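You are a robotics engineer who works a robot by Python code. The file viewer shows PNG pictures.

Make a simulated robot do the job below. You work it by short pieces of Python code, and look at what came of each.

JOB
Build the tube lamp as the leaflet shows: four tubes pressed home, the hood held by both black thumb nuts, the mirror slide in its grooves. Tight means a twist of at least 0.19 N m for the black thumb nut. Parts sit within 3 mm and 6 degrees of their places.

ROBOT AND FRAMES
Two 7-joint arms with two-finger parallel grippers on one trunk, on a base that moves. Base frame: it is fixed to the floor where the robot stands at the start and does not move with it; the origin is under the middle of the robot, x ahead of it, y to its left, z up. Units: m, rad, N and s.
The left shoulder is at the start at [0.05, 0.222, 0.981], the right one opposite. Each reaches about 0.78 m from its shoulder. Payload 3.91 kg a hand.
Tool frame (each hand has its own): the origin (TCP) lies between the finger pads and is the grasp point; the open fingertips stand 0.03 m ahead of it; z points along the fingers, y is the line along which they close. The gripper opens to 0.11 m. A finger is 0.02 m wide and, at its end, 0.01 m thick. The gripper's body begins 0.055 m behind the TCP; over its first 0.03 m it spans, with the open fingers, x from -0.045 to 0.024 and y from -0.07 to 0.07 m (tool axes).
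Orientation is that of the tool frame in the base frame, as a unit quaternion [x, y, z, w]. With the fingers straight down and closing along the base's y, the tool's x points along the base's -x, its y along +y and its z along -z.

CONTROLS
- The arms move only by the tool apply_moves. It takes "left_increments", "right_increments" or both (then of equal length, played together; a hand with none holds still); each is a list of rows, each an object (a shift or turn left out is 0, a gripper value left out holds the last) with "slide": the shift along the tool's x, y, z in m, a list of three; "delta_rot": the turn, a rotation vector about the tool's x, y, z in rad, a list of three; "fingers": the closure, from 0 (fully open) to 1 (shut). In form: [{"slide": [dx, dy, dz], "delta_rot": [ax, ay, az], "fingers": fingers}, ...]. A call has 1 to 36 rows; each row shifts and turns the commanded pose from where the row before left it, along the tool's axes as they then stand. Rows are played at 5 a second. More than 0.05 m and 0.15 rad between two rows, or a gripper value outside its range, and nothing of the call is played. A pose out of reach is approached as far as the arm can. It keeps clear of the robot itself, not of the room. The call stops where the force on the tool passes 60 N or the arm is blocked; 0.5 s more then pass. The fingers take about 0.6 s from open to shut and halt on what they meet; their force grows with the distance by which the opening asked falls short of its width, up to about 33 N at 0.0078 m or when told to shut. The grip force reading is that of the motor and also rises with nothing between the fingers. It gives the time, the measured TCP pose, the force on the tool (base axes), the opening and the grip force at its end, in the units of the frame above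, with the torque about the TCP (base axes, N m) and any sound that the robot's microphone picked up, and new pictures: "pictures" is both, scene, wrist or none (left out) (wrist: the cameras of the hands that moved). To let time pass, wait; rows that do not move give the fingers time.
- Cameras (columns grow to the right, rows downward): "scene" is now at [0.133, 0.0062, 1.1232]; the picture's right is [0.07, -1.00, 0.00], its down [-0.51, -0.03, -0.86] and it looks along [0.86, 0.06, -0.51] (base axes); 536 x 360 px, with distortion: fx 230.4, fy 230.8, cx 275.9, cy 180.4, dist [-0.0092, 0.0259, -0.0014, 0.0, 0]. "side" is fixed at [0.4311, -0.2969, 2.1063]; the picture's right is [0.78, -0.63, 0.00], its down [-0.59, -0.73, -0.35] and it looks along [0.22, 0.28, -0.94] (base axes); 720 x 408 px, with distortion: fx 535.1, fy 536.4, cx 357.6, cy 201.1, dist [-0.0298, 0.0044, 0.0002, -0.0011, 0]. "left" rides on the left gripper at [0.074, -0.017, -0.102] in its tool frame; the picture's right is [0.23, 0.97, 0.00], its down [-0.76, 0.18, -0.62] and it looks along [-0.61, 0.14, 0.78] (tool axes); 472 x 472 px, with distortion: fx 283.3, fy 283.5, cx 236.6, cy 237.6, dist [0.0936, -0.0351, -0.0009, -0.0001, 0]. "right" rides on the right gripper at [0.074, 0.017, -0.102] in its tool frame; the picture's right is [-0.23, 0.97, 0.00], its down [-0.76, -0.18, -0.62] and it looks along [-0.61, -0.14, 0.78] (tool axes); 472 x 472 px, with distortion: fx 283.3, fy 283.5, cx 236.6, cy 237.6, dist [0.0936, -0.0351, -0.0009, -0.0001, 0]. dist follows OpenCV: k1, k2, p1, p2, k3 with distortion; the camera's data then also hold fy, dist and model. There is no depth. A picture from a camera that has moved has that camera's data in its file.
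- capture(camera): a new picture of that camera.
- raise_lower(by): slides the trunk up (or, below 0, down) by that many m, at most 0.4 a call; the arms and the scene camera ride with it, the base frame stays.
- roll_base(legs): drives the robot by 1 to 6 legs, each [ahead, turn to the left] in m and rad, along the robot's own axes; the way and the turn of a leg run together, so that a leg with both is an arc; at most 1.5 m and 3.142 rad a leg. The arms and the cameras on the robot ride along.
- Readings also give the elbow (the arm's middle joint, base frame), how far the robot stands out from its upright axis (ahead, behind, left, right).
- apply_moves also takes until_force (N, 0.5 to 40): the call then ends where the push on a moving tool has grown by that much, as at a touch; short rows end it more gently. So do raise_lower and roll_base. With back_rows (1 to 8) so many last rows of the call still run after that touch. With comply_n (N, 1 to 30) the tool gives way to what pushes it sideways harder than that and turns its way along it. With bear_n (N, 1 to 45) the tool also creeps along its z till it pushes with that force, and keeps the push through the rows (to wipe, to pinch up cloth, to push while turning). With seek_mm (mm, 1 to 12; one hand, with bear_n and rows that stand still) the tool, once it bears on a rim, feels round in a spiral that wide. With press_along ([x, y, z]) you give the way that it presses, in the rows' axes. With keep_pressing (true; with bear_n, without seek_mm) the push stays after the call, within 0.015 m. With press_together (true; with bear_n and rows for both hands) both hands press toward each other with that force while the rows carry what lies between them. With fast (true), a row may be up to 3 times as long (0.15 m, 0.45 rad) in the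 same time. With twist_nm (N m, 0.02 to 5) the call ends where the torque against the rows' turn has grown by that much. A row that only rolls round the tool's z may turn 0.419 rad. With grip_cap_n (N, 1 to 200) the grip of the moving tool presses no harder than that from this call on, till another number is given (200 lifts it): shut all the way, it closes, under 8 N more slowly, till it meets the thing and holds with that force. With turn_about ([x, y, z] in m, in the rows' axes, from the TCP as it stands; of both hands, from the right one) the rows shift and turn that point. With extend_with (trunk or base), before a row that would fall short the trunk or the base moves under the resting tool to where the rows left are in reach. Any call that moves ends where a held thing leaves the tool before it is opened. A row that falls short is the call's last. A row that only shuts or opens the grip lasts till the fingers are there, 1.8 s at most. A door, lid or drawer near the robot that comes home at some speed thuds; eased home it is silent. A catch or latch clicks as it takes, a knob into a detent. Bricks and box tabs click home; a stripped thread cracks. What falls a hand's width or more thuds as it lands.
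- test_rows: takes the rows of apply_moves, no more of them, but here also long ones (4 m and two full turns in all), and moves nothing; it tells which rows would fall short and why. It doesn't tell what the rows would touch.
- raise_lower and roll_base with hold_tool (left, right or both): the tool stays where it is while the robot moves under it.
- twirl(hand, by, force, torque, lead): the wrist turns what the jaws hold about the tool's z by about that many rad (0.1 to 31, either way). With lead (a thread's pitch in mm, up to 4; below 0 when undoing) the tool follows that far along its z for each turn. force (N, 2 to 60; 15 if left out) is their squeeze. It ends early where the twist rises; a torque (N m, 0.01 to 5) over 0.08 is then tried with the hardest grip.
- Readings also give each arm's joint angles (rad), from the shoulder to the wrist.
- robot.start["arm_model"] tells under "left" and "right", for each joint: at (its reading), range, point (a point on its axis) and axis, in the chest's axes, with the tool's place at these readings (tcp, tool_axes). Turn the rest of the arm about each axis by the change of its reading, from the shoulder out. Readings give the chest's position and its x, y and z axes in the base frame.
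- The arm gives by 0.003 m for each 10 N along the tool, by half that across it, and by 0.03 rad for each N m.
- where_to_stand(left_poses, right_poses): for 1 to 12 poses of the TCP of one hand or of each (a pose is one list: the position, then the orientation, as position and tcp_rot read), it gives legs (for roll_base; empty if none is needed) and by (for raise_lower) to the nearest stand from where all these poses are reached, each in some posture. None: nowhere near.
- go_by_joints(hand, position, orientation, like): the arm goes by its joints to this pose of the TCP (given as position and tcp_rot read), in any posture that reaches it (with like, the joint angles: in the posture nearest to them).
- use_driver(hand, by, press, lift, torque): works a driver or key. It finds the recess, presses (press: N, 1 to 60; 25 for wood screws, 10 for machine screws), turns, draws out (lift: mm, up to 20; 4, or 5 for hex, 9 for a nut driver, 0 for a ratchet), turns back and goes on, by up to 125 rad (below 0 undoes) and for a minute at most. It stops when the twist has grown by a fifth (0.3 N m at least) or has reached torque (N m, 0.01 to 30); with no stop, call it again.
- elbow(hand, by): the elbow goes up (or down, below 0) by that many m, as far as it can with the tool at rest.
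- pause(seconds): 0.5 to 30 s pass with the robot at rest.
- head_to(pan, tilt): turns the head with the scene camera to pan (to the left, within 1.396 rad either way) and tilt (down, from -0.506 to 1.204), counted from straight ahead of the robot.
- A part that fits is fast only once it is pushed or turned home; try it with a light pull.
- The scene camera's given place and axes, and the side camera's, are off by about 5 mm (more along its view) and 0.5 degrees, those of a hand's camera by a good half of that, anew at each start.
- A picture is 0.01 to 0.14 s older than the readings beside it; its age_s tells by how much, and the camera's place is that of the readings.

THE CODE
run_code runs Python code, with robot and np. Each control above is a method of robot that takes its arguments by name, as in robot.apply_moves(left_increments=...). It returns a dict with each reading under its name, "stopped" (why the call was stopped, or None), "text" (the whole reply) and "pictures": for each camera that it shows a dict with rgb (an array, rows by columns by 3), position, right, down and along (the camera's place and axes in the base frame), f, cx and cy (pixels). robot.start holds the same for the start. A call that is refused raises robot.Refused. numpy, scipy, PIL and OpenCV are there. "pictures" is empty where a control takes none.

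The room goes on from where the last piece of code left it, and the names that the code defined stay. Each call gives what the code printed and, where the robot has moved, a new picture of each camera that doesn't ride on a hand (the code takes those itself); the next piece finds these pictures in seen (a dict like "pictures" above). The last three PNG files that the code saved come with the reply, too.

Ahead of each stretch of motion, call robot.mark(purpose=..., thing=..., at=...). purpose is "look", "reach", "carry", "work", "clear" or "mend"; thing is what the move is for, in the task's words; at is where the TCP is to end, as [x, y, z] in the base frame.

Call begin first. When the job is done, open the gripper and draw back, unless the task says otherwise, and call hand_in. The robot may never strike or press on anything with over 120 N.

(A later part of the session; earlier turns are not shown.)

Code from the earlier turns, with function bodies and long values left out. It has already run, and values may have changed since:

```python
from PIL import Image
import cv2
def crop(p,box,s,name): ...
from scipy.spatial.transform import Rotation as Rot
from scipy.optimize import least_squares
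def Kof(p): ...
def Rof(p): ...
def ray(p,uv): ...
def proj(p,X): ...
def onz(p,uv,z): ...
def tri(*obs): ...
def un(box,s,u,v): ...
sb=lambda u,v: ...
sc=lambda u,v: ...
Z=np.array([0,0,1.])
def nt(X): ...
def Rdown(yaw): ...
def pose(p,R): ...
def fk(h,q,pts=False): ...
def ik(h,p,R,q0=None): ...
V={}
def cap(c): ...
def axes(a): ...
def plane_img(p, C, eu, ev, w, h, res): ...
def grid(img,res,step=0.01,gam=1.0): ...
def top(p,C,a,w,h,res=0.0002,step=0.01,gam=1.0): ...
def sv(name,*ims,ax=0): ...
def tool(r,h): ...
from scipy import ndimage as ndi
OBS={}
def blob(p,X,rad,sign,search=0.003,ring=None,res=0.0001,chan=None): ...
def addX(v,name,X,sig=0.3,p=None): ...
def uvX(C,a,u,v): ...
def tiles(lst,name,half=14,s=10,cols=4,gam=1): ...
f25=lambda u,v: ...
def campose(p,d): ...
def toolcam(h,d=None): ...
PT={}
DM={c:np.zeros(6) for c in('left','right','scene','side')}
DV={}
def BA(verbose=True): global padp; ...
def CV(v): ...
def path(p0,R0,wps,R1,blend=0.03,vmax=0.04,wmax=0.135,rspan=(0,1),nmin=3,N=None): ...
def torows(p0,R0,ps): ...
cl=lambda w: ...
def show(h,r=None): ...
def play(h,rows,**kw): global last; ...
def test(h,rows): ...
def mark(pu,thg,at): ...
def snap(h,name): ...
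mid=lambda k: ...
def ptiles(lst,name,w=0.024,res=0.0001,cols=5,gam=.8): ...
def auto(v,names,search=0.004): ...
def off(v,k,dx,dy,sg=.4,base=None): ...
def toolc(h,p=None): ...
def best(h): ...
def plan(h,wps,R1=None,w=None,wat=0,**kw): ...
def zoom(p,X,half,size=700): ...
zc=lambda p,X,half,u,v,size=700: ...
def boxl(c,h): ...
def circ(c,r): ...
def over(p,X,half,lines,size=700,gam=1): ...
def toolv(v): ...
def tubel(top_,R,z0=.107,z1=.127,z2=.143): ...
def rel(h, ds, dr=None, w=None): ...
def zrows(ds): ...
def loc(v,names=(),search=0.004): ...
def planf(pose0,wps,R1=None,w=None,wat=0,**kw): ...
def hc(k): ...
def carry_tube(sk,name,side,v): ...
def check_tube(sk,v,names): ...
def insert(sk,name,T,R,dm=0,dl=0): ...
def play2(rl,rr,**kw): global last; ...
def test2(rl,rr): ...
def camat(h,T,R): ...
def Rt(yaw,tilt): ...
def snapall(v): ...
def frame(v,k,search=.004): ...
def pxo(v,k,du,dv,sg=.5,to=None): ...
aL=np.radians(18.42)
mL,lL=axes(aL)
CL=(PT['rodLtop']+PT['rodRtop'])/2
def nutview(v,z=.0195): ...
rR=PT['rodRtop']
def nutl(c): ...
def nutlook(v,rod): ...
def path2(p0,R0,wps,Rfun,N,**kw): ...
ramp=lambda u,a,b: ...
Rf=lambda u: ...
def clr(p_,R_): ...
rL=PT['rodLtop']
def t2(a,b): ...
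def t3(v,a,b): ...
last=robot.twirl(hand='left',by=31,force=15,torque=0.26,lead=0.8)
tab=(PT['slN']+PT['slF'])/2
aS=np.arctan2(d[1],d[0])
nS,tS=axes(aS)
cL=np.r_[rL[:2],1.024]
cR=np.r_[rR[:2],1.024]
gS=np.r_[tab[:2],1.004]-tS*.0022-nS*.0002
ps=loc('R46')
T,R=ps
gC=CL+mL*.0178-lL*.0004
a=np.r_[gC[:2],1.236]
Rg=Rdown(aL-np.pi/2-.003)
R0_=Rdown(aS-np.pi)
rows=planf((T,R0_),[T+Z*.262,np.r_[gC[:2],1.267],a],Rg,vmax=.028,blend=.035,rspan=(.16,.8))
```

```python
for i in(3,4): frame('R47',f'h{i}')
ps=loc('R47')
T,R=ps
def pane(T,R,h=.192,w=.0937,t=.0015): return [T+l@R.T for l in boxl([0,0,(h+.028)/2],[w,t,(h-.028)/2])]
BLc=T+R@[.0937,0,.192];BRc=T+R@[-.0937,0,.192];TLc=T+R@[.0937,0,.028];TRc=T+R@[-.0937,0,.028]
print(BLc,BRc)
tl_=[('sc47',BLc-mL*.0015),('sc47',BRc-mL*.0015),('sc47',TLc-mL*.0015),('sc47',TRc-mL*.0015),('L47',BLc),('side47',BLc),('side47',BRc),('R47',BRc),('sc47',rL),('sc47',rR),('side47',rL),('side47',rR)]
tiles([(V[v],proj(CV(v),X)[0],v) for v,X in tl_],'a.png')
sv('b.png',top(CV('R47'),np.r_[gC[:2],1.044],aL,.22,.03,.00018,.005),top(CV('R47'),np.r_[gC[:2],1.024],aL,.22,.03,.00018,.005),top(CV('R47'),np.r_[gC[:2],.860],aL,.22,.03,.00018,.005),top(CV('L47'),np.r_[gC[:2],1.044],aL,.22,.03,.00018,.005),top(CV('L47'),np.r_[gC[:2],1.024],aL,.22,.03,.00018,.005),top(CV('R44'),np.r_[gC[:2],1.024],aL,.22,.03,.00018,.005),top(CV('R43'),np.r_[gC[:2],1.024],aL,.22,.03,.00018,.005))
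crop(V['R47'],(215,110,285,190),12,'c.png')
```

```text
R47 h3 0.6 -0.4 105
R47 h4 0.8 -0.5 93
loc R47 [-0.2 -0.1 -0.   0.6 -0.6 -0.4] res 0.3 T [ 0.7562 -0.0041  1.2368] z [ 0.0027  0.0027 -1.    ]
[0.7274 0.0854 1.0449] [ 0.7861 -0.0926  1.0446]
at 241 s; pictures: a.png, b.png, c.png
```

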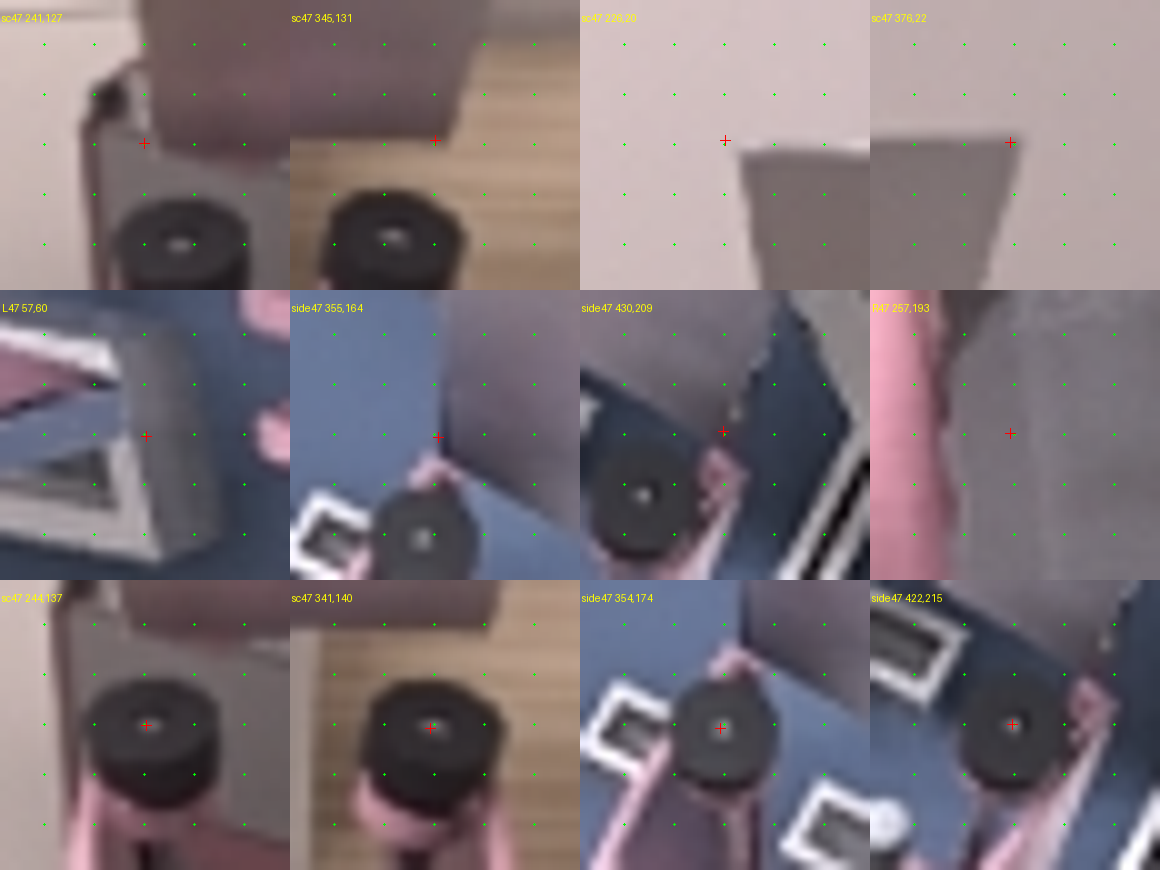

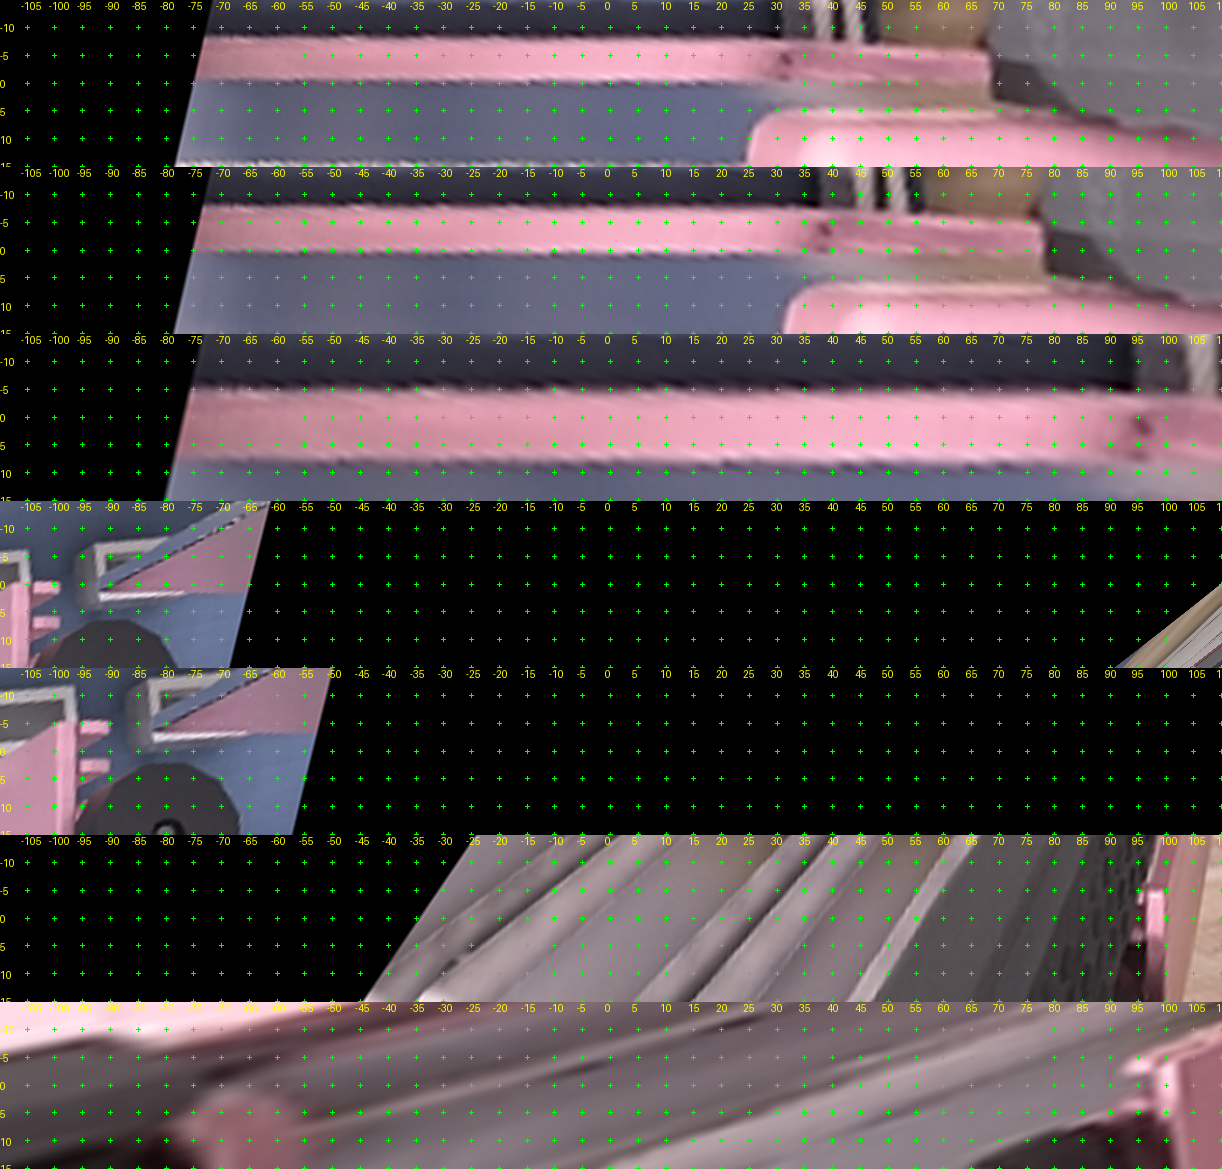

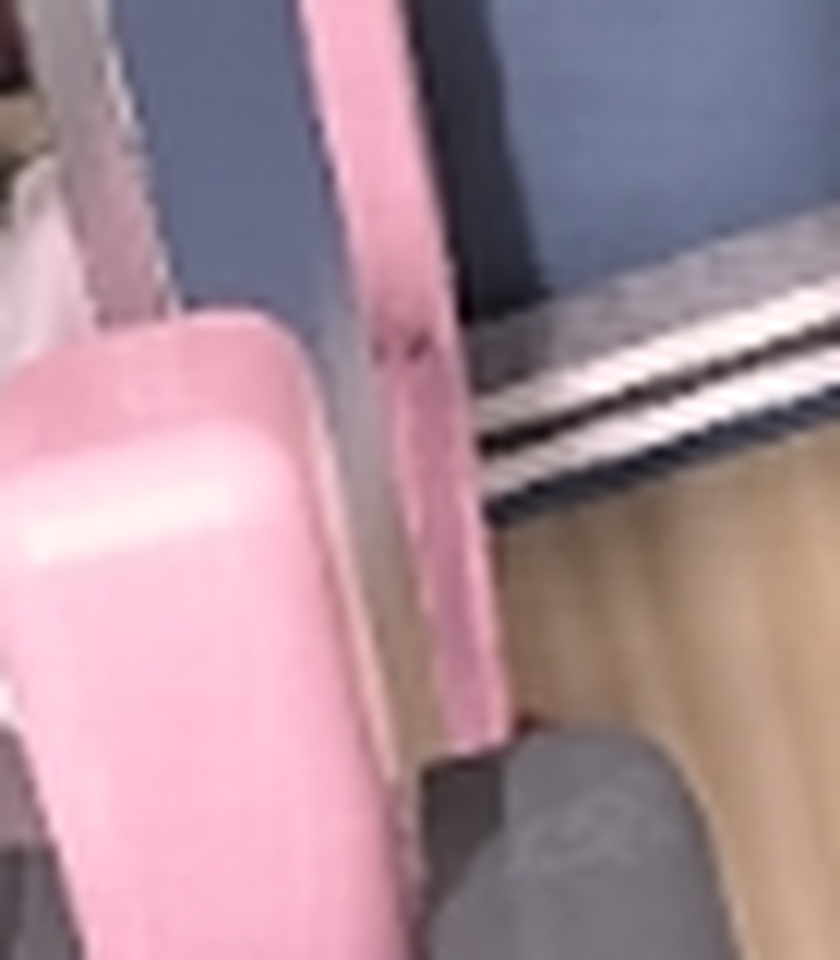

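```python
print(V['sc47']['position'],V['sc2']['position'],V['sc47']['along'],V['sc2']['along'],V['sc47']['right'],V['sc2']['right'])
PT['nL']=rL+mL*.0006-lL*.0004;PT['nR']=rR.copy()
OBS[('sc47','nL')]=(np.array([244+.5,137+0.]),.3);OBS[('sc47','nR')]=(np.array([341-.1,140+.1]),.3)
frame('sc47','h1')
tiles([(V['sc47'],proj(CV('sc47'),PT[k])[0],k) for k in('matFL','matFR')]+[(V['sc2'],proj(CV('sc2'),PT[k])[0],k) for k in('matFL','matFR')],'a.png')
# shift of the still background between the two head pictures
g0=cv2.cvtColor(V['sc22']['rgb'],cv2.COLOR_RGB2GRAY);g1=cv2.cvtColor(V['sc47']['rgb'],cv2.COLOR_RGB2GRAY)
mask=np.zeros_like(g0);mask[125:300,365:]=255;mask[165:300,:130]=255;mask[55:125,195:228]=255;mask[245:275,150:365]=255
p0=cv2.goodFeaturesToTrack(g0,150,.03,6,mask=mask);p1,st,er=cv2.calcOpticalFlowPyrLK(g0,g1,p0,None,winSize=(11,11),maxLevel=1)
ok=(st[:,0]==1)&(er[:,0]<12);p0=p0[ok,0];p1=p1[ok,0];print(len(p0),np.median(p1-p0,axis=0))
Xs=np.array([onz(CV('sc2'),u,.81) if u[1]>125 else (lambda o,d:o+d*.65)(*ray(CV('sc2'),u)) for u in p0.astype(float)])
f=lambda d:np.r_[d/np.array([.001]*3+[.005]*3),((proj(campose(V['sc47'],DM['scene']+d),Xs)-p1)/.2).ravel()]
s_=least_squares(f,np.zeros(6),x_scale=1e-3,loss='soft_l1');DV['sc47']=s_.x;print(s_.x*1000,np.median(abs(s_.fun[6:]))*.2)
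print(proj(CV('sc47'),[PT['nL'],PT['nR']]))
```

```text
[ 0.4316 -0.1005  1.2993] [ 0.4316 -0.1006  1.2949] [ 0.6133  0.2407 -0.7523] [ 0.6134  0.2408 -0.7522] [ 0.3654 -0.9309  0.0001] [ 0.3654 -0.9309  0.    ]
sc47 h1 -0.4 -1.0 53
70 [-0.2648  0.9309]
[-0.1643  2.4957  0.3147  2.9713  0.219   0.3823] 0.12855071054445943
[[244.5014 136.37  ]
 [340.7348 139.8513]]
at 241 s; pictures: a.png
```

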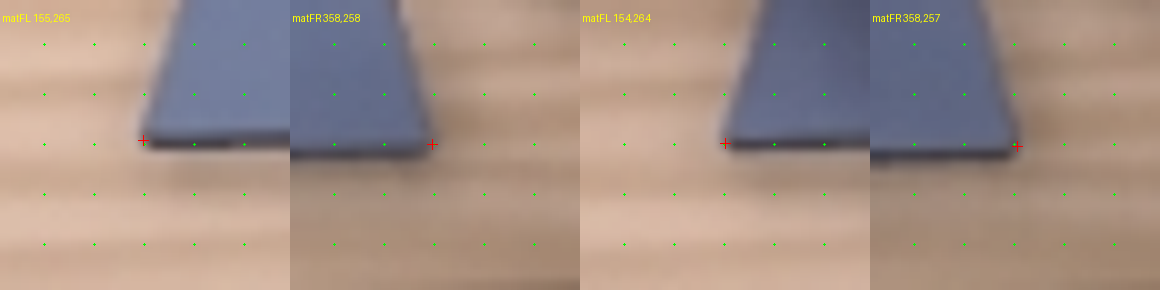

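```python
DV['sc47']=DV['sc2']
def edgepts(p,A,B,n_=12,rng=2.5):
    out=[];img=ndi.gaussian_filter(p['rgb'].astype(float),(.5,.5,0))
    for s in np.linspace(0,1,n_):
        X=A+(B-A)*s; u=proj(p,X)[0]; d=proj(p,X+(B-A)*.01)[0]-u; d/=np.linalg.norm(d); nn=np.array([-d[1],d[0]])
        if not(4<u[0]<img.shape[1]-4 and 4<u[1]<img.shape[0]-4): continue
        o=np.arange(-rng,rng+.01,.1); pr=0
        for k in(-2,-1,0,1,2):
            q=u+k*d+o[:,None]*nn; pr=pr+np.stack([ndi.map_coordinates(img[...,c],[q[:,1],q[:,0]],order=3) for c in range(3)],1)
        gr=np.linalg.norm(np.gradient(pr,axis=0),axis=1); i=gr.argmax()
        if 1<i<len(o)-2: out.append(u+o[i]*nn)
    return np.array(out)
def P3(x,l):
    # l = (along +x: -1..1, face: -1 robot side/+1 far side, 0 top..1 bottom)
    Rp=Rot.from_rotvec(x[3:6]).as_matrix()@Rg
    return x[:3]+Rp@np.array([l[0]*x[6],l[1]*.0015,(l[2]-1)*x[7]])
print(Rg[:,0]@lL,Rg[:,1]@mL)
def fitpane(v,x0,E_,it=2):
    x=x0.copy()
    for k in range(it):
        data=[(CV(c+v),a,b,edgepts(CV(c+v),P3(x,a),P3(x,b),rng=rg if k==0 else 1.5)) for c,a,b,rg in E_]
        def f(x,sh=False):
            out=[[(x[6]-.0937)/.0005,(x[7]-.164)/.002]]
            for (p,a,b,U),e in zip(data,E_):
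                if len(U)==0: continue
                N=np.cross(P3(x,a)-p['position'],P3(x,b)-p['position']);N/=np.linalg.norm(N)
                r_=np.array([ray(p,u)[1]@N*p['f'] for u in U]); out.append(r_/.4)
                if sh: print(e,len(U),r_.mean().round(2),r_.std().round(2))
            return np.concatenate(out)
        x=least_squares(f,x,x_scale=1e-3,loss='cauchy').x
    f(x,True)
    for nm,l in(('BL',(1,0,1)),('BR',(-1,0,1)),('TL',(1,0,0)),('TR',(-1,0,0))):
        X=P3(x,l);print(nm,'u %.1f v %.1f z %.4f'%(-(X-gC)@lL*1000,-(X-gC)@mL*1000,X[2]))
    print(x[6:]); return x
E_=[('sc',(1,-1,.03),(1,-1,.6),3),('sc',(-1,-1,.03),(-1,-1,.95),3),('sc',(.95,-1,0),(.4,-1,0),3),('sc',(-.95,-1,0),(-.4,-1,0),3),('sc',(-.95,-1,1),(-.6,-1,1),2),
('L',(1,1,.8),(1,1,.91),3),('L',(.8,-1,1),(.7,-1,1),3),('R',(.7,1,1),(-.15,1,1),2),('side',(1,-1,.95),(1,-1,.6),2),('side',(.85,-1,1),(-.7,-1,1),1.5)]
x0=np.r_[(gC-lL*.0018-mL*.001)[:2],1.044,0,0,-.003,.0937,.164]
xp=fitpane('47',x0,E_)
pl=lambda x:[np.linspace(P3(x,a),P3(x,b),30) for f_ in(-1,1) for a,b in[((1,f_,0),(1,f_,1)),((-1,f_,0),(-1,f_,1)),((1,f_,1),(-1,f_,1)),((1,f_,0),(-1,f_,0))]]
plL=lambda x:[np.linspace(P3(x,a),P3(x,b),30) for f_ in(-1,1) for a,b in[((1,f_,.7),(1,f_,1)),((1,f_,1),(.6,f_,1))]]
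sv('a.png',over(CV('L47'),P3(xp,(1,0,1)),50,plL(xp)),over(CV('R47'),P3(xp,(-.2,0,1)),80,pl(xp)),ax=1)
```

```text
0.9999955000033749 0.9999955000033749
('sc', (1, -1, 0.03), (1, -1, 0.6), 3) 12 0.14 0.41
('sc', (-1, -1, 0.03), (-1, -1, 0.95), 3) 12 -0.02 0.19
('sc', (0.95, -1, 0), (0.4, -1, 0), 3) 12 0.08 0.09
('sc', (-0.95, -1, 0), (-0.4, -1, 0), 3) 12 0.07 0.06
('sc', (-0.95, -1, 1), (-0.6, -1, 1), 2) 12 0.02 0.11
('L', (1, 1, 0.8), (1, 1, 0.91), 3) 10 0.03 0.2
('L', (0.8, -1, 1), (0.7, -1, 1), 3) 6 -0.18 0.03
('R', (0.7, 1, 1), (-0.15, 1, 1), 2) 12 0.03 0.18
('side', (1, -1, 0.95), (1, -1, 0.6), 2) 12 0.09 0.37
('side', (0.85, -1, 1), (-0.7, -1, 1), 1.5) 12 0.27 0.12
BL u -91.7 v 0.1 z 1.0445
BR u 96.2 v 2.2 z 1.0456
TL u -92.6 v -2.7 z 1.2075
TR u 95.2 v -0.7 z 1.2086
[0.094 0.163]
at 241 s; pictures: a.png
```

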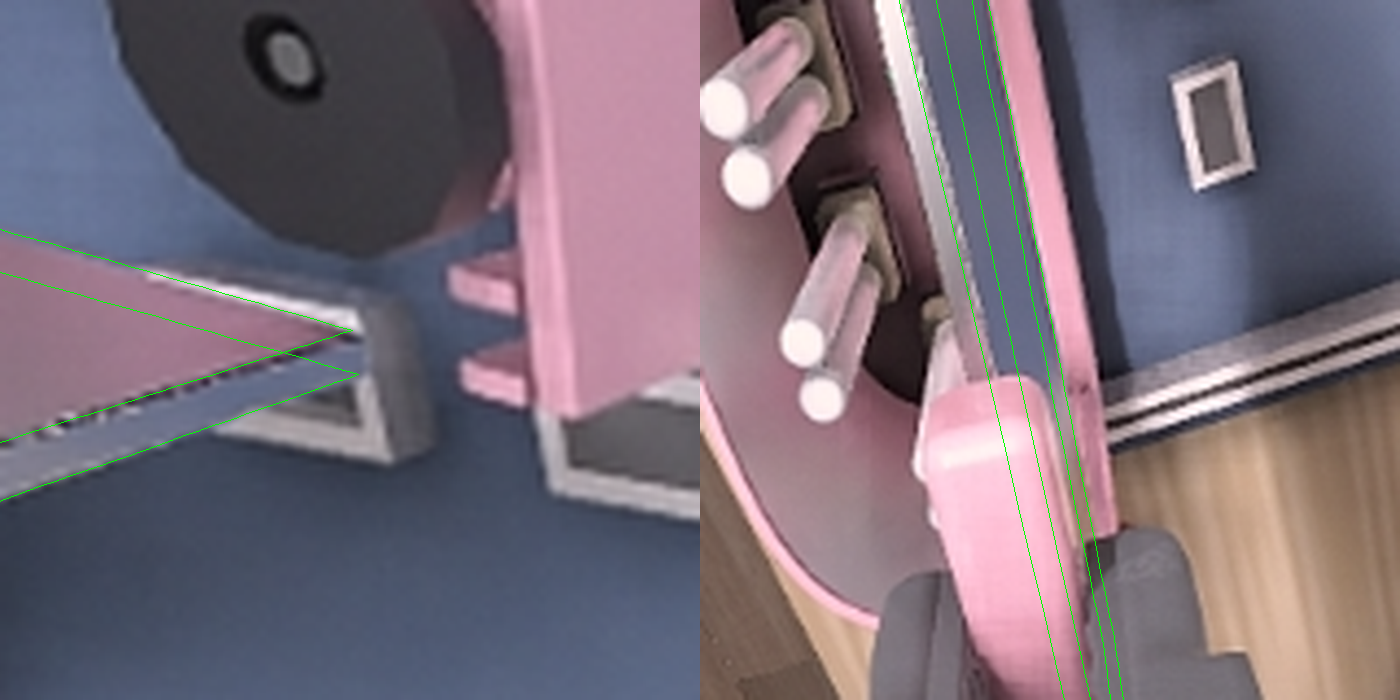

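```python
sv('b.png',top(CV('R47'),np.r_[gC[:2],1.208]+lL*.04,aL,.1,.02,.0001,.005))
E_2=E_+[('R',(.75,-1,0),(.4,-1,0),3),('R',(.75,1,0),(.4,1,0),3)]
x0=xp.copy()
def setpane(uB,vBL,vBR,dv,du,z):
    r=Z*(-(vBR-vBL)/188)+lL*(-dv/163)+mL*(du/163)
    return np.r_[(gC-lL*uB/1000-mL*(vBL+vBR)/2000)[:2],z,r,.094,.163]
x0=setpane(2.2,0.1,1.8,-1.2,-1,1.045)
print([( (-(P3(x0,l)-gC)@lL*1000).round(1),(-(P3(x0,l)-gC)@mL*1000).round(1)) for l in((1,0,1),(-1,0,1),(1,0,0),(-1,0,0))])
xp=fitpane('47',x0,E_2)
sv('a.png',over(CV('L47'),P3(xp,(1,0,1)),50,plL(xp)),over(CV('R47'),P3(xp,(-.2,0,1)),80,pl(xp)),ax=1)
```

```text
[(np.float64(-91.8), np.float64(-0.2)), (np.float64(96.2), np.float64(2.1)), (np.float64(-92.8), np.float64(-1.4)), (np.float64(95.2), np.float64(0.9))]
('sc', (1, -1, 0.03), (1, -1, 0.6), 3) 11 -0.12 0.44
('sc', (-1, -1, 0.03), (-1, -1, 0.95), 3) 12 -0.0 0.09
('sc', (0.95, -1, 0), (0.4, -1, 0), 3) 12 0.09 0.09
('sc', (-0.95, -1, 0), (-0.4, -1, 0), 3) 12 0.09 0.07
('sc', (-0.95, -1, 1), (-0.6, -1, 1), 2) 12 0.06 0.13
('L', (1, 1, 0.8), (1, 1, 0.91), 3) 10 0.23 0.28
('L', (0.8, -1, 1), (0.7, -1, 1), 3) 7 -0.05 0.02
('R', (0.7, 1, 1), (-0.15, 1, 1), 2) 12 0.11 0.2
('side', (1, -1, 0.95), (1, -1, 0.6), 2) 12 0.18 0.41
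('side', (0.85, -1, 1), (-0.7, -1, 1), 1.5) 12 0.28 0.12
('R', (0.75, -1, 0), (0.4, -1, 0), 3) 12 -0.14 0.15
('R', (0.75, 1, 0), (0.4, 1, 0), 3) 12 0.27 0.25
BL u -91.8 v -0.0 z 1.0445
BR u 95.9 v 2.2 z 1.0456
TL u -92.7 v -0.6 z 1.2081
TR u 94.9 v 1.6 z 1.2092
[0.0938 0.1637]
at 241 s; pictures: b.png, a.png
```

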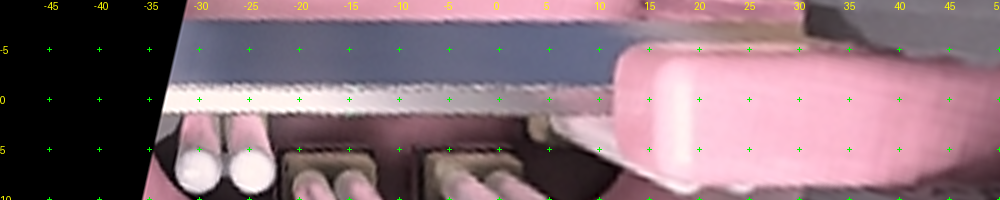

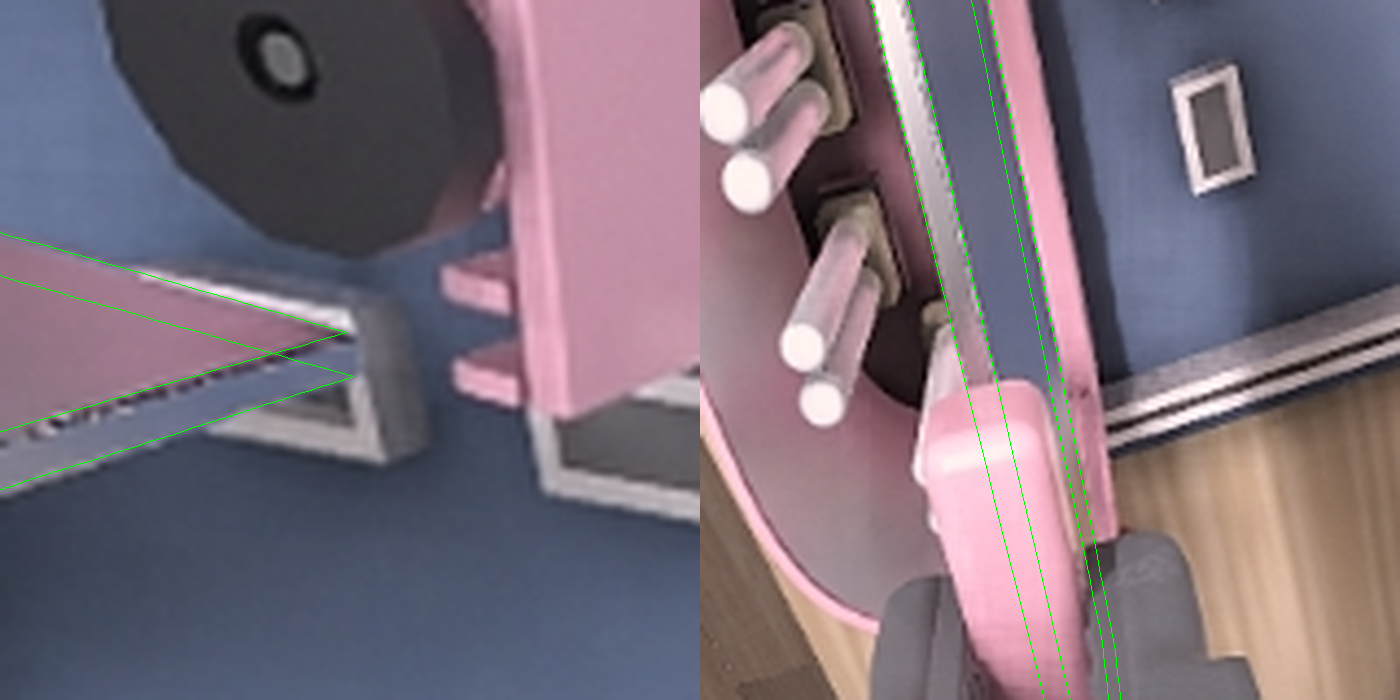

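```python
def corr_rows(xp,T,R,zs,yawgain=1.,u=.5,v=-.45):
    Rp=Rot.from_rotvec(xp[3:6]).as_matrix()@Rg
    rv=Rot.from_matrix(Rdown(aL-np.pi/2-.004)@Rp.T).as_rotvec(); rv[2]*=yawgain; D=Rot.from_rotvec(rv).as_matrix(); print('turn',rv)
    out=[]
    for z in zs:
        B=np.r_[(gC-lL*u/1000-mL*v/1000)[:2],z]; out.append((B+D@(T-xp[:3]),D@R))
    print('tcp shift',out[0][0]-T)
    return torows(T,R,out)
T,R=toolv('R47')
play('right',corr_rows(xp,T,R,[1.040,1.034,1.030],yawgain=.7))
def relook(v,xp,dz):
    snapall(v);DV['L'+v]=DV['L44']
    for i in(3,4): frame('R'+v,f'h{i}')
    loc('R'+v)
    x0=np.r_[(gC-lL*.0005+mL*.0004)[:2],xp[2]+dz,0,0,-.002,xp[6:]]
    x=fitpane(v,x0,E_2)
    sv('a.png',over(CV('L'+v),P3(x,(1,0,1)),50,plL(x)),over(CV('R'+v),P3(x,(-.2,0,1)),80,pl(x)),ax=1)
    sv('b.png',top(CV('R'+v),np.r_[gC[:2],x[2]],aL,.22,.03,.00018,.005),top(CV('L'+v),np.r_[gC[:2],x[2]],aL,.22,.03,.00018,.005),top(CV('side'+v),np.r_[gC[:2],x[2]],aL,.22,.03,.00018,.005))
    return x
xp2=relook('48',xp,-.015)
```

```text
turn [ 0.0067 -0.0017  0.0055]
tcp shift [ 0.0006  0.0007 -0.005 ]
right t 241.8 p [ 0.7579 -0.0049  1.2202] yaw -71.29 z [ 0.001   0.0116 -0.9999] F [-0.3, 0.4, -0.2] M [-0.01, 0.01, 0.0] w 0.0111 33.4 q [2.15, 0.164, -1.696, 1.182, -1.028, 1.751, -0.52] | stop: None
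   > right joints allow a turn about the tool's z of: [3.84, -2.443]
R48 h3 0.2 -1.2 97
R48 h4 0.0 -1.2 86
loc R48 [-0.4  0.1  0.1 -0.3 -1.3 -0.7] res 0.2 T [ 0.7575 -0.005   1.2192] z [ 0.0001  0.0136 -0.9999]
('sc', (1, -1, 0.03), (1, -1, 0.6), 3) 12 -0.22 0.58
('sc', (-1, -1, 0.03), (-1, -1, 0.95), 3) 12 -0.01 0.15
('sc', (0.95, -1, 0), (0.4, -1, 0), 3) 12 0.18 0.13
('sc', (-0.95, -1, 0), (-0.4, -1, 0), 3) 12 0.18 0.11
('sc', (-0.95, -1, 1), (-0.6, -1, 1), 2) 6 0.19 0.55
('L', (1, 1, 0.8), (1, 1, 0.91), 3) 11 0.18 0.34
('L', (0.8, -1, 1), (0.7, -1, 1), 3) 12 -0.12 0.03
('R', (0.7, 1, 1), (-0.15, 1, 1), 2) 12 0.14 0.16
('side', (1, -1, 0.95), (1, -1, 0.6), 2) 12 -0.15 0.31
('side', (0.85, -1, 1), (-0.7, -1, 1), 1.5) 12 0.26 0.16
('R', (0.75, -1, 0), (0.4, -1, 0), 3) 12 -0.21 0.17
('R', (0.75, 1, 0), (0.4, 1, 0), 3) 12 0.31 0.25
BL u -93.7 v -0.3 z 1.0295
BR u 94.3 v -0.3 z 1.0292
TL u -93.5 v -0.8 z 1.1933
TR u 94.5 v -0.8 z 1.1931
[0.094  0.1638]
at 242 s; pictures: scene, side, a.png, b.png
```

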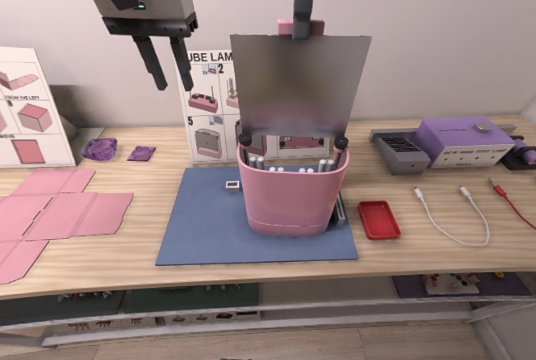

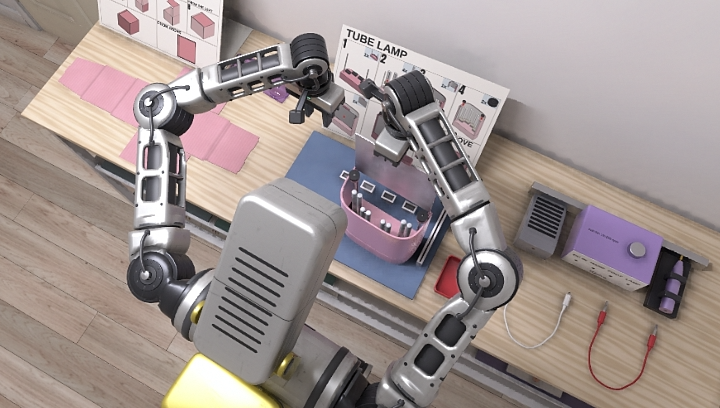

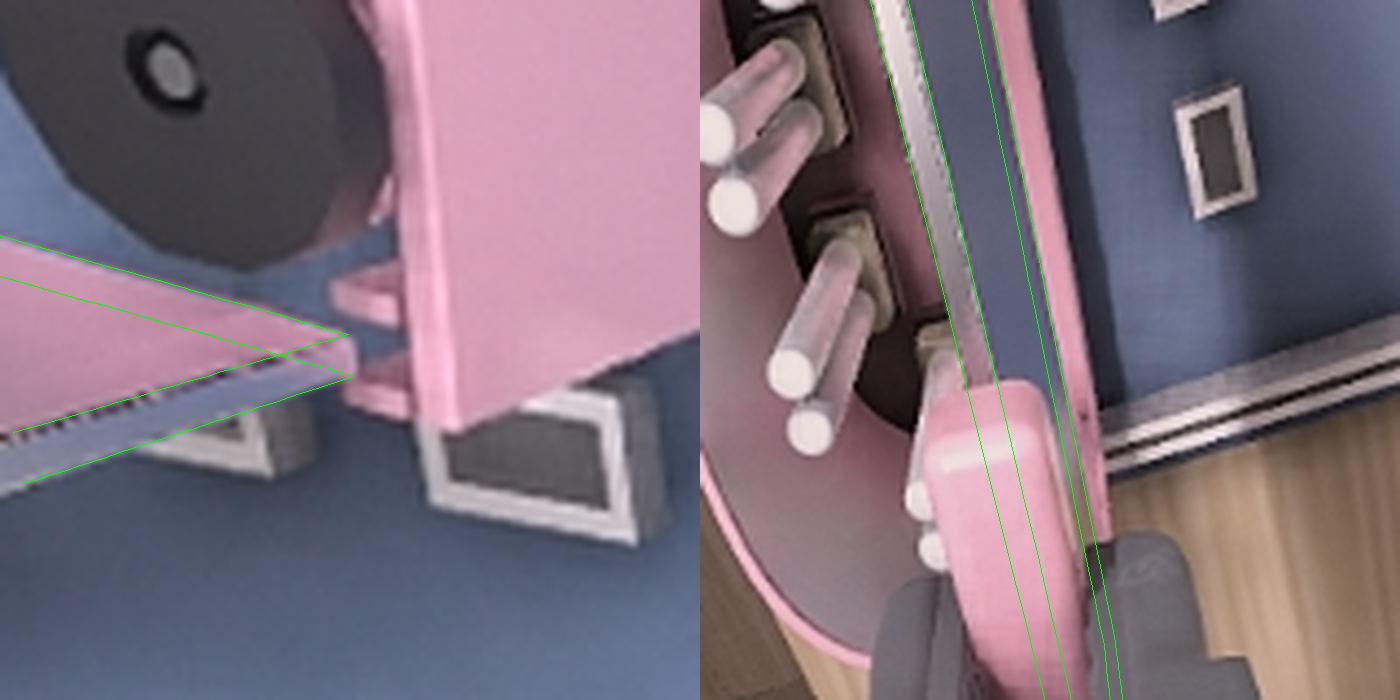

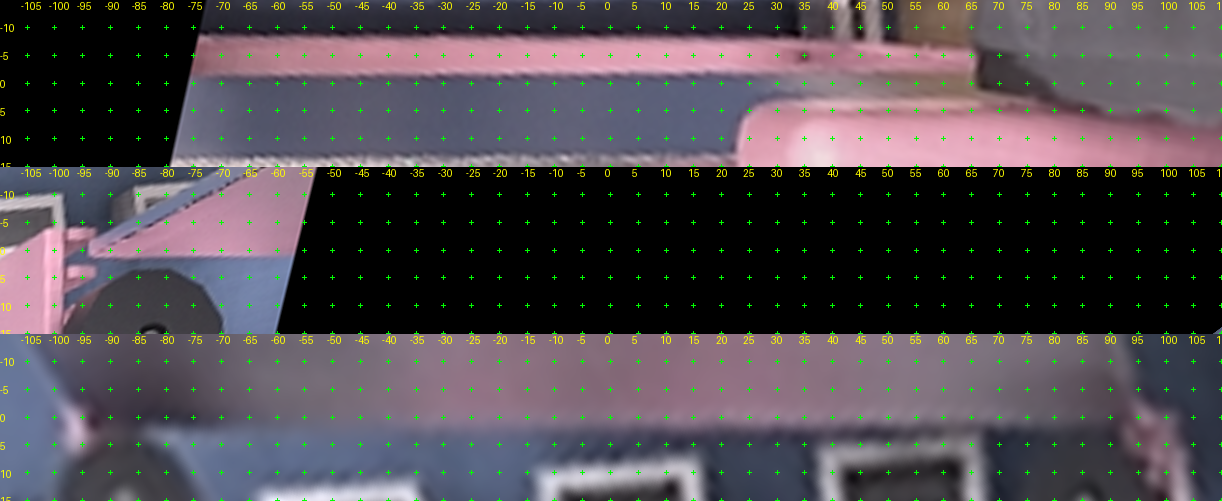

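```python
mark('work','mirror slide',np.r_[gC[:2],1.051])
play('right',rel('right',[mL*.0001-Z*.002,-Z*.002,-Z*.002,-Z*.003,-Z*.004,-Z*.005,-Z*.005],dr=[[0,0,-.002]]),until_force=4)
snapall('49');DV['L49']=DV['L44']
crop(V['L49'],(0,0,200,150),5,'a.png')
sv('b.png',zoom(CV('sc49'),rR,25),zoom(CV('side49'),rR,25),ax=1)
```

```text
right t 243.6 p [ 0.7563 -0.0045  1.1971] yaw -71.45 z [-0.0007  0.0128 -0.9999] F [-1.1, 0.3, -1.0] M [0.02, 0.01, -0.11] w 0.0111 32.9 q [2.117, 0.187, -1.71, 1.246, -1.049, 1.702, -0.489] | stop: None
   > right joints allow a turn about the tool's z of: [3.84, -2.618]
at 244 s; pictures: scene, side, a.png, b.png
```

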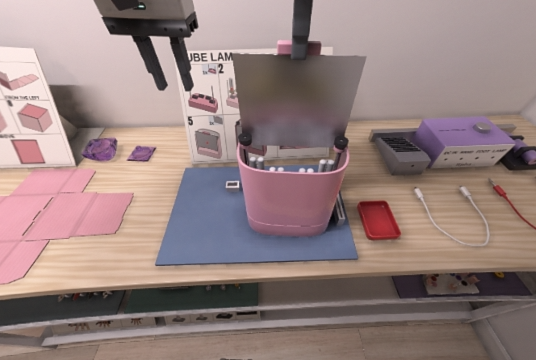

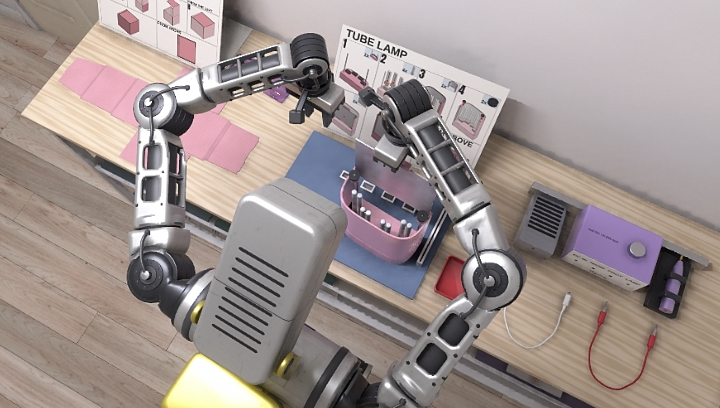

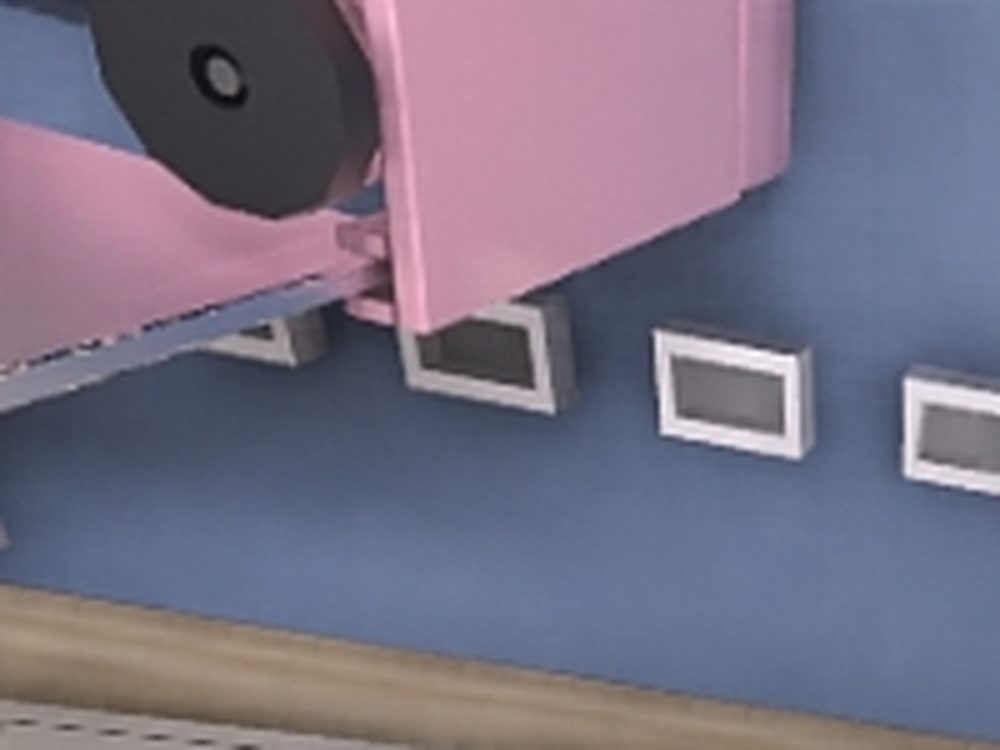

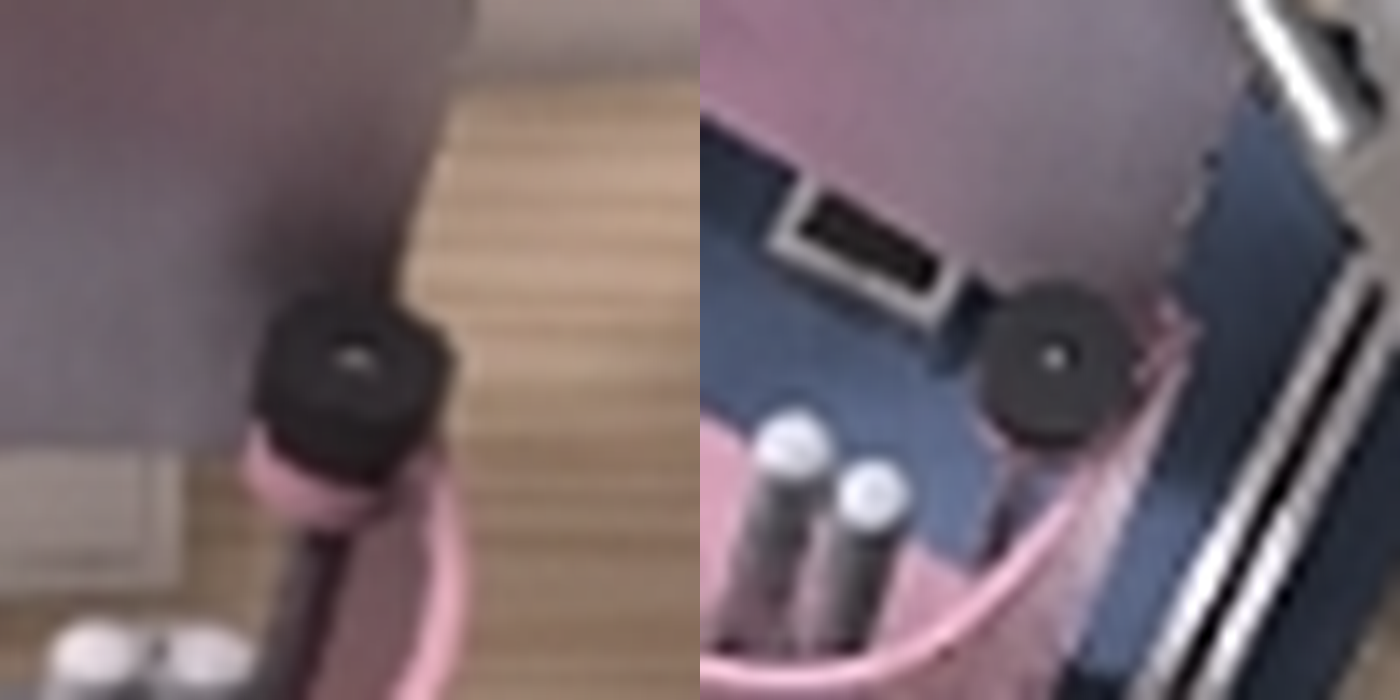

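```python
play('right',rel('right',[-Z*.005]*28+[-Z*.002]*6,dr=[[0,0,-.003]]),until_force=8)
print(toolc('right')[0])
snapall('50');DV['L50']=DV['L44']
crop(V['L50'],(0,0,200,150),5,'a.png');crop(V['R50'],(0,0,472,340),2.5,'b.png')
```

```text
right t 251.1 p [ 0.7567 -0.005   1.0498] yaw -71.77 z [ 0.0054  0.0109 -0.9999] F [-3.8, -0.7, 0.8] M [-0.2, 0.11, -0.14] w 0.0111 32.9 q [1.915, 0.241, -1.85, 1.482, -1.222, 1.408, -0.379] | stop: stopped in row 34 (right hand): the force on the tool changed by as much as was asked; the commanded pose now lies on the row's line, as far along as the tool got
   > right joints allow a turn about the tool's z of: [3.84, -2.618]
[ 0.7575 -0.0047  1.0511]
at 251 s; pictures: scene, side, a.png, b.png
```

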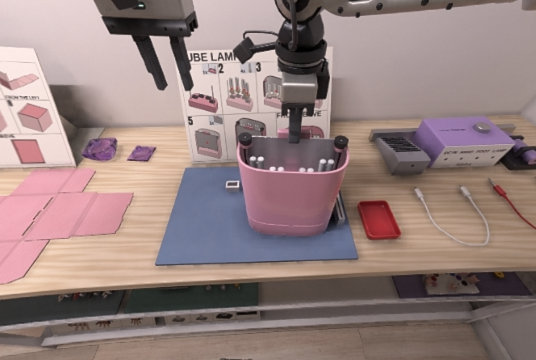

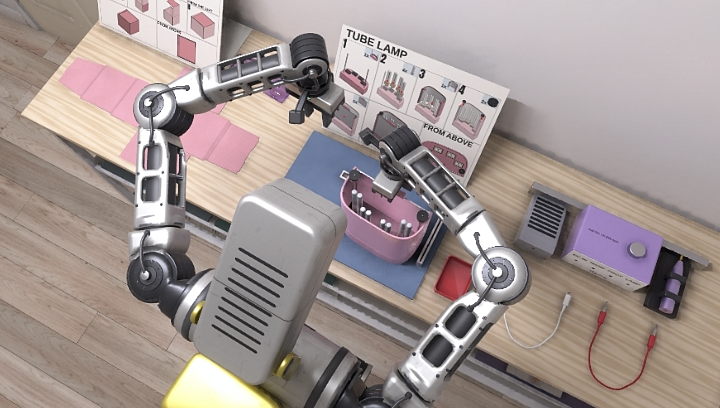

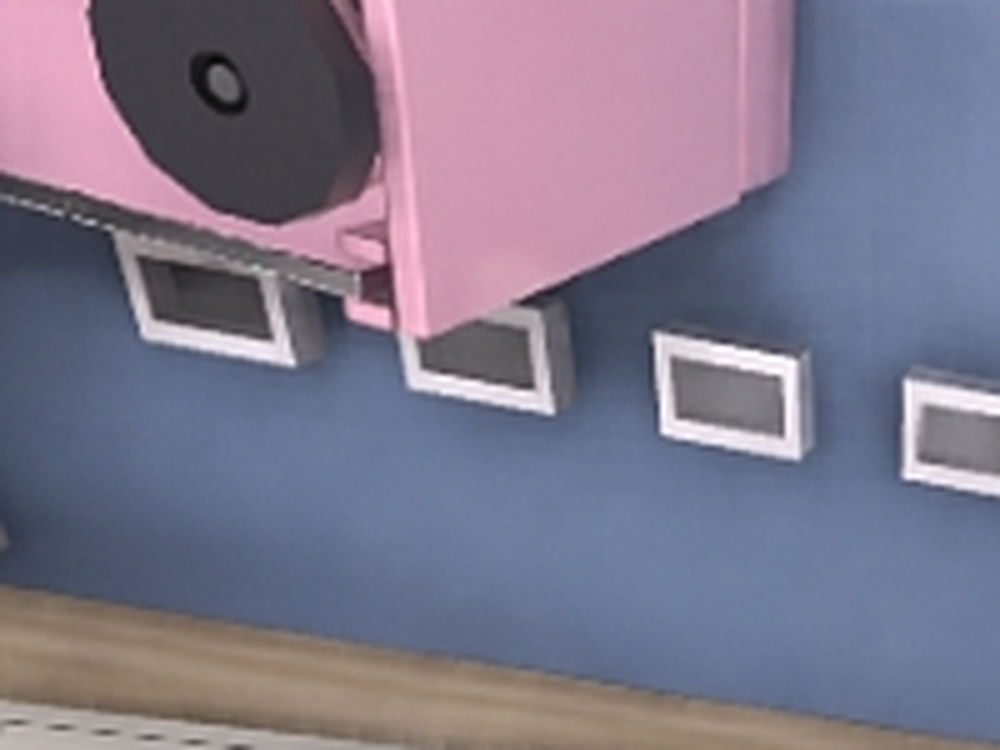

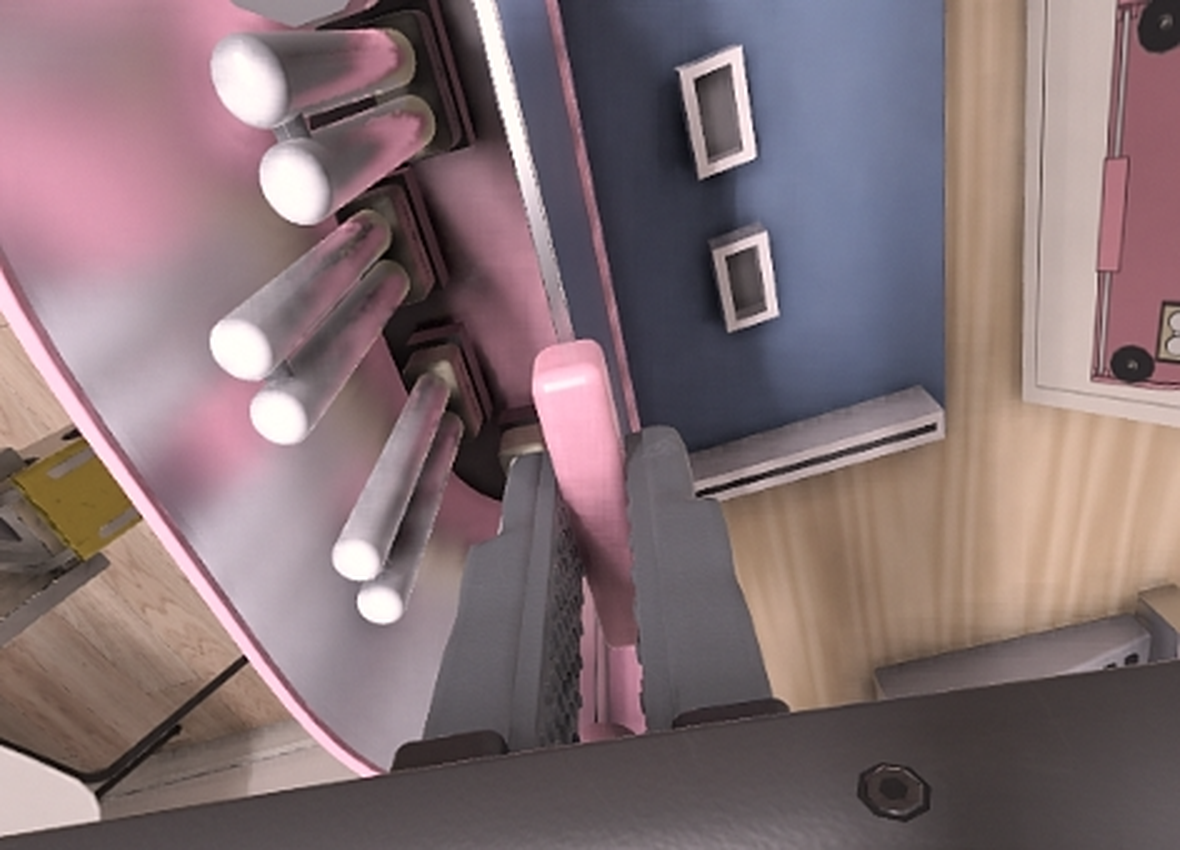

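```python
T,R=best('right')
end=T+Z*.15-lL*.07
mark('clear','mirror slide',end)
play('right',[{'fingers':cl(.032)}])
play('right',plan('right',[T+Z*.06,end],w=.11,wat=3,vmax=.03,blend=.03))
snapall('51');DV['L51']=DV['L44']
crop(V['R51'],(0,0,472,340),2.5,'a.png')
for i in(4,): frame('R51',f'h{i}')
loc('R51')
sv('b.png',top(CV('R51'),np.r_[gC[:2],1.024],aL,.22,.04,.00018,.005),top(CV('L51'),np.r_[gC[:2],1.024],aL,.22,.04,.00018,.005),top(CV('R51'),np.r_[(CL-mL*.035)[:2],1.005],aL,.22,.06,.00018,.005))
sv('c.png',zoom(CV('sc51'),CL-Z*.08,70,700),zoom(CV('side51'),CL-Z*.08,80,700),ax=1)
```

```text
right t 251.7 p [ 0.7582 -0.0054  1.0514] yaw -71.77 z [ 0.0054  0.0109 -0.9999] F [0.4, -0.2, 0.0] M [-0.01, -0.03, -0.03] w 0.0323 0.0 q [1.913, 0.239, -1.85, 1.477, -1.222, 1.408, -0.382] | stop: None
   > left_mean force: [-0.19, -0.15, -0.1]
   > right_mean force: [-1.05, -0.57, 0.41]
   > right joints allow a turn about the tool's z of: [3.84, -2.618]
right t 253.6 p [ 0.779  -0.071   1.1992] yaw -71.76 z [ 0.0078  0.0141 -0.9999] F [-0.1, 0.1, -0.1] M [0.02, -0.02, -0.03] w 0.1098 0.0 q [2.129, 0.4, -1.705, 1.407, -1.08, 1.726, -0.532] | stop: None
   > right joints allow a turn about the tool's z of: [3.84, -2.443]
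R51 h4 1.2 -0.8 109
loc R51 [-0.3 -0.2 -0.1  1.1 -1.  -0.8] res 0.3 T [ 0.7787 -0.0713  1.1989] z [ 0.0045  0.0137 -0.9999]
at 254 s; pictures: scene, side, a.png, b.png, c.png
```

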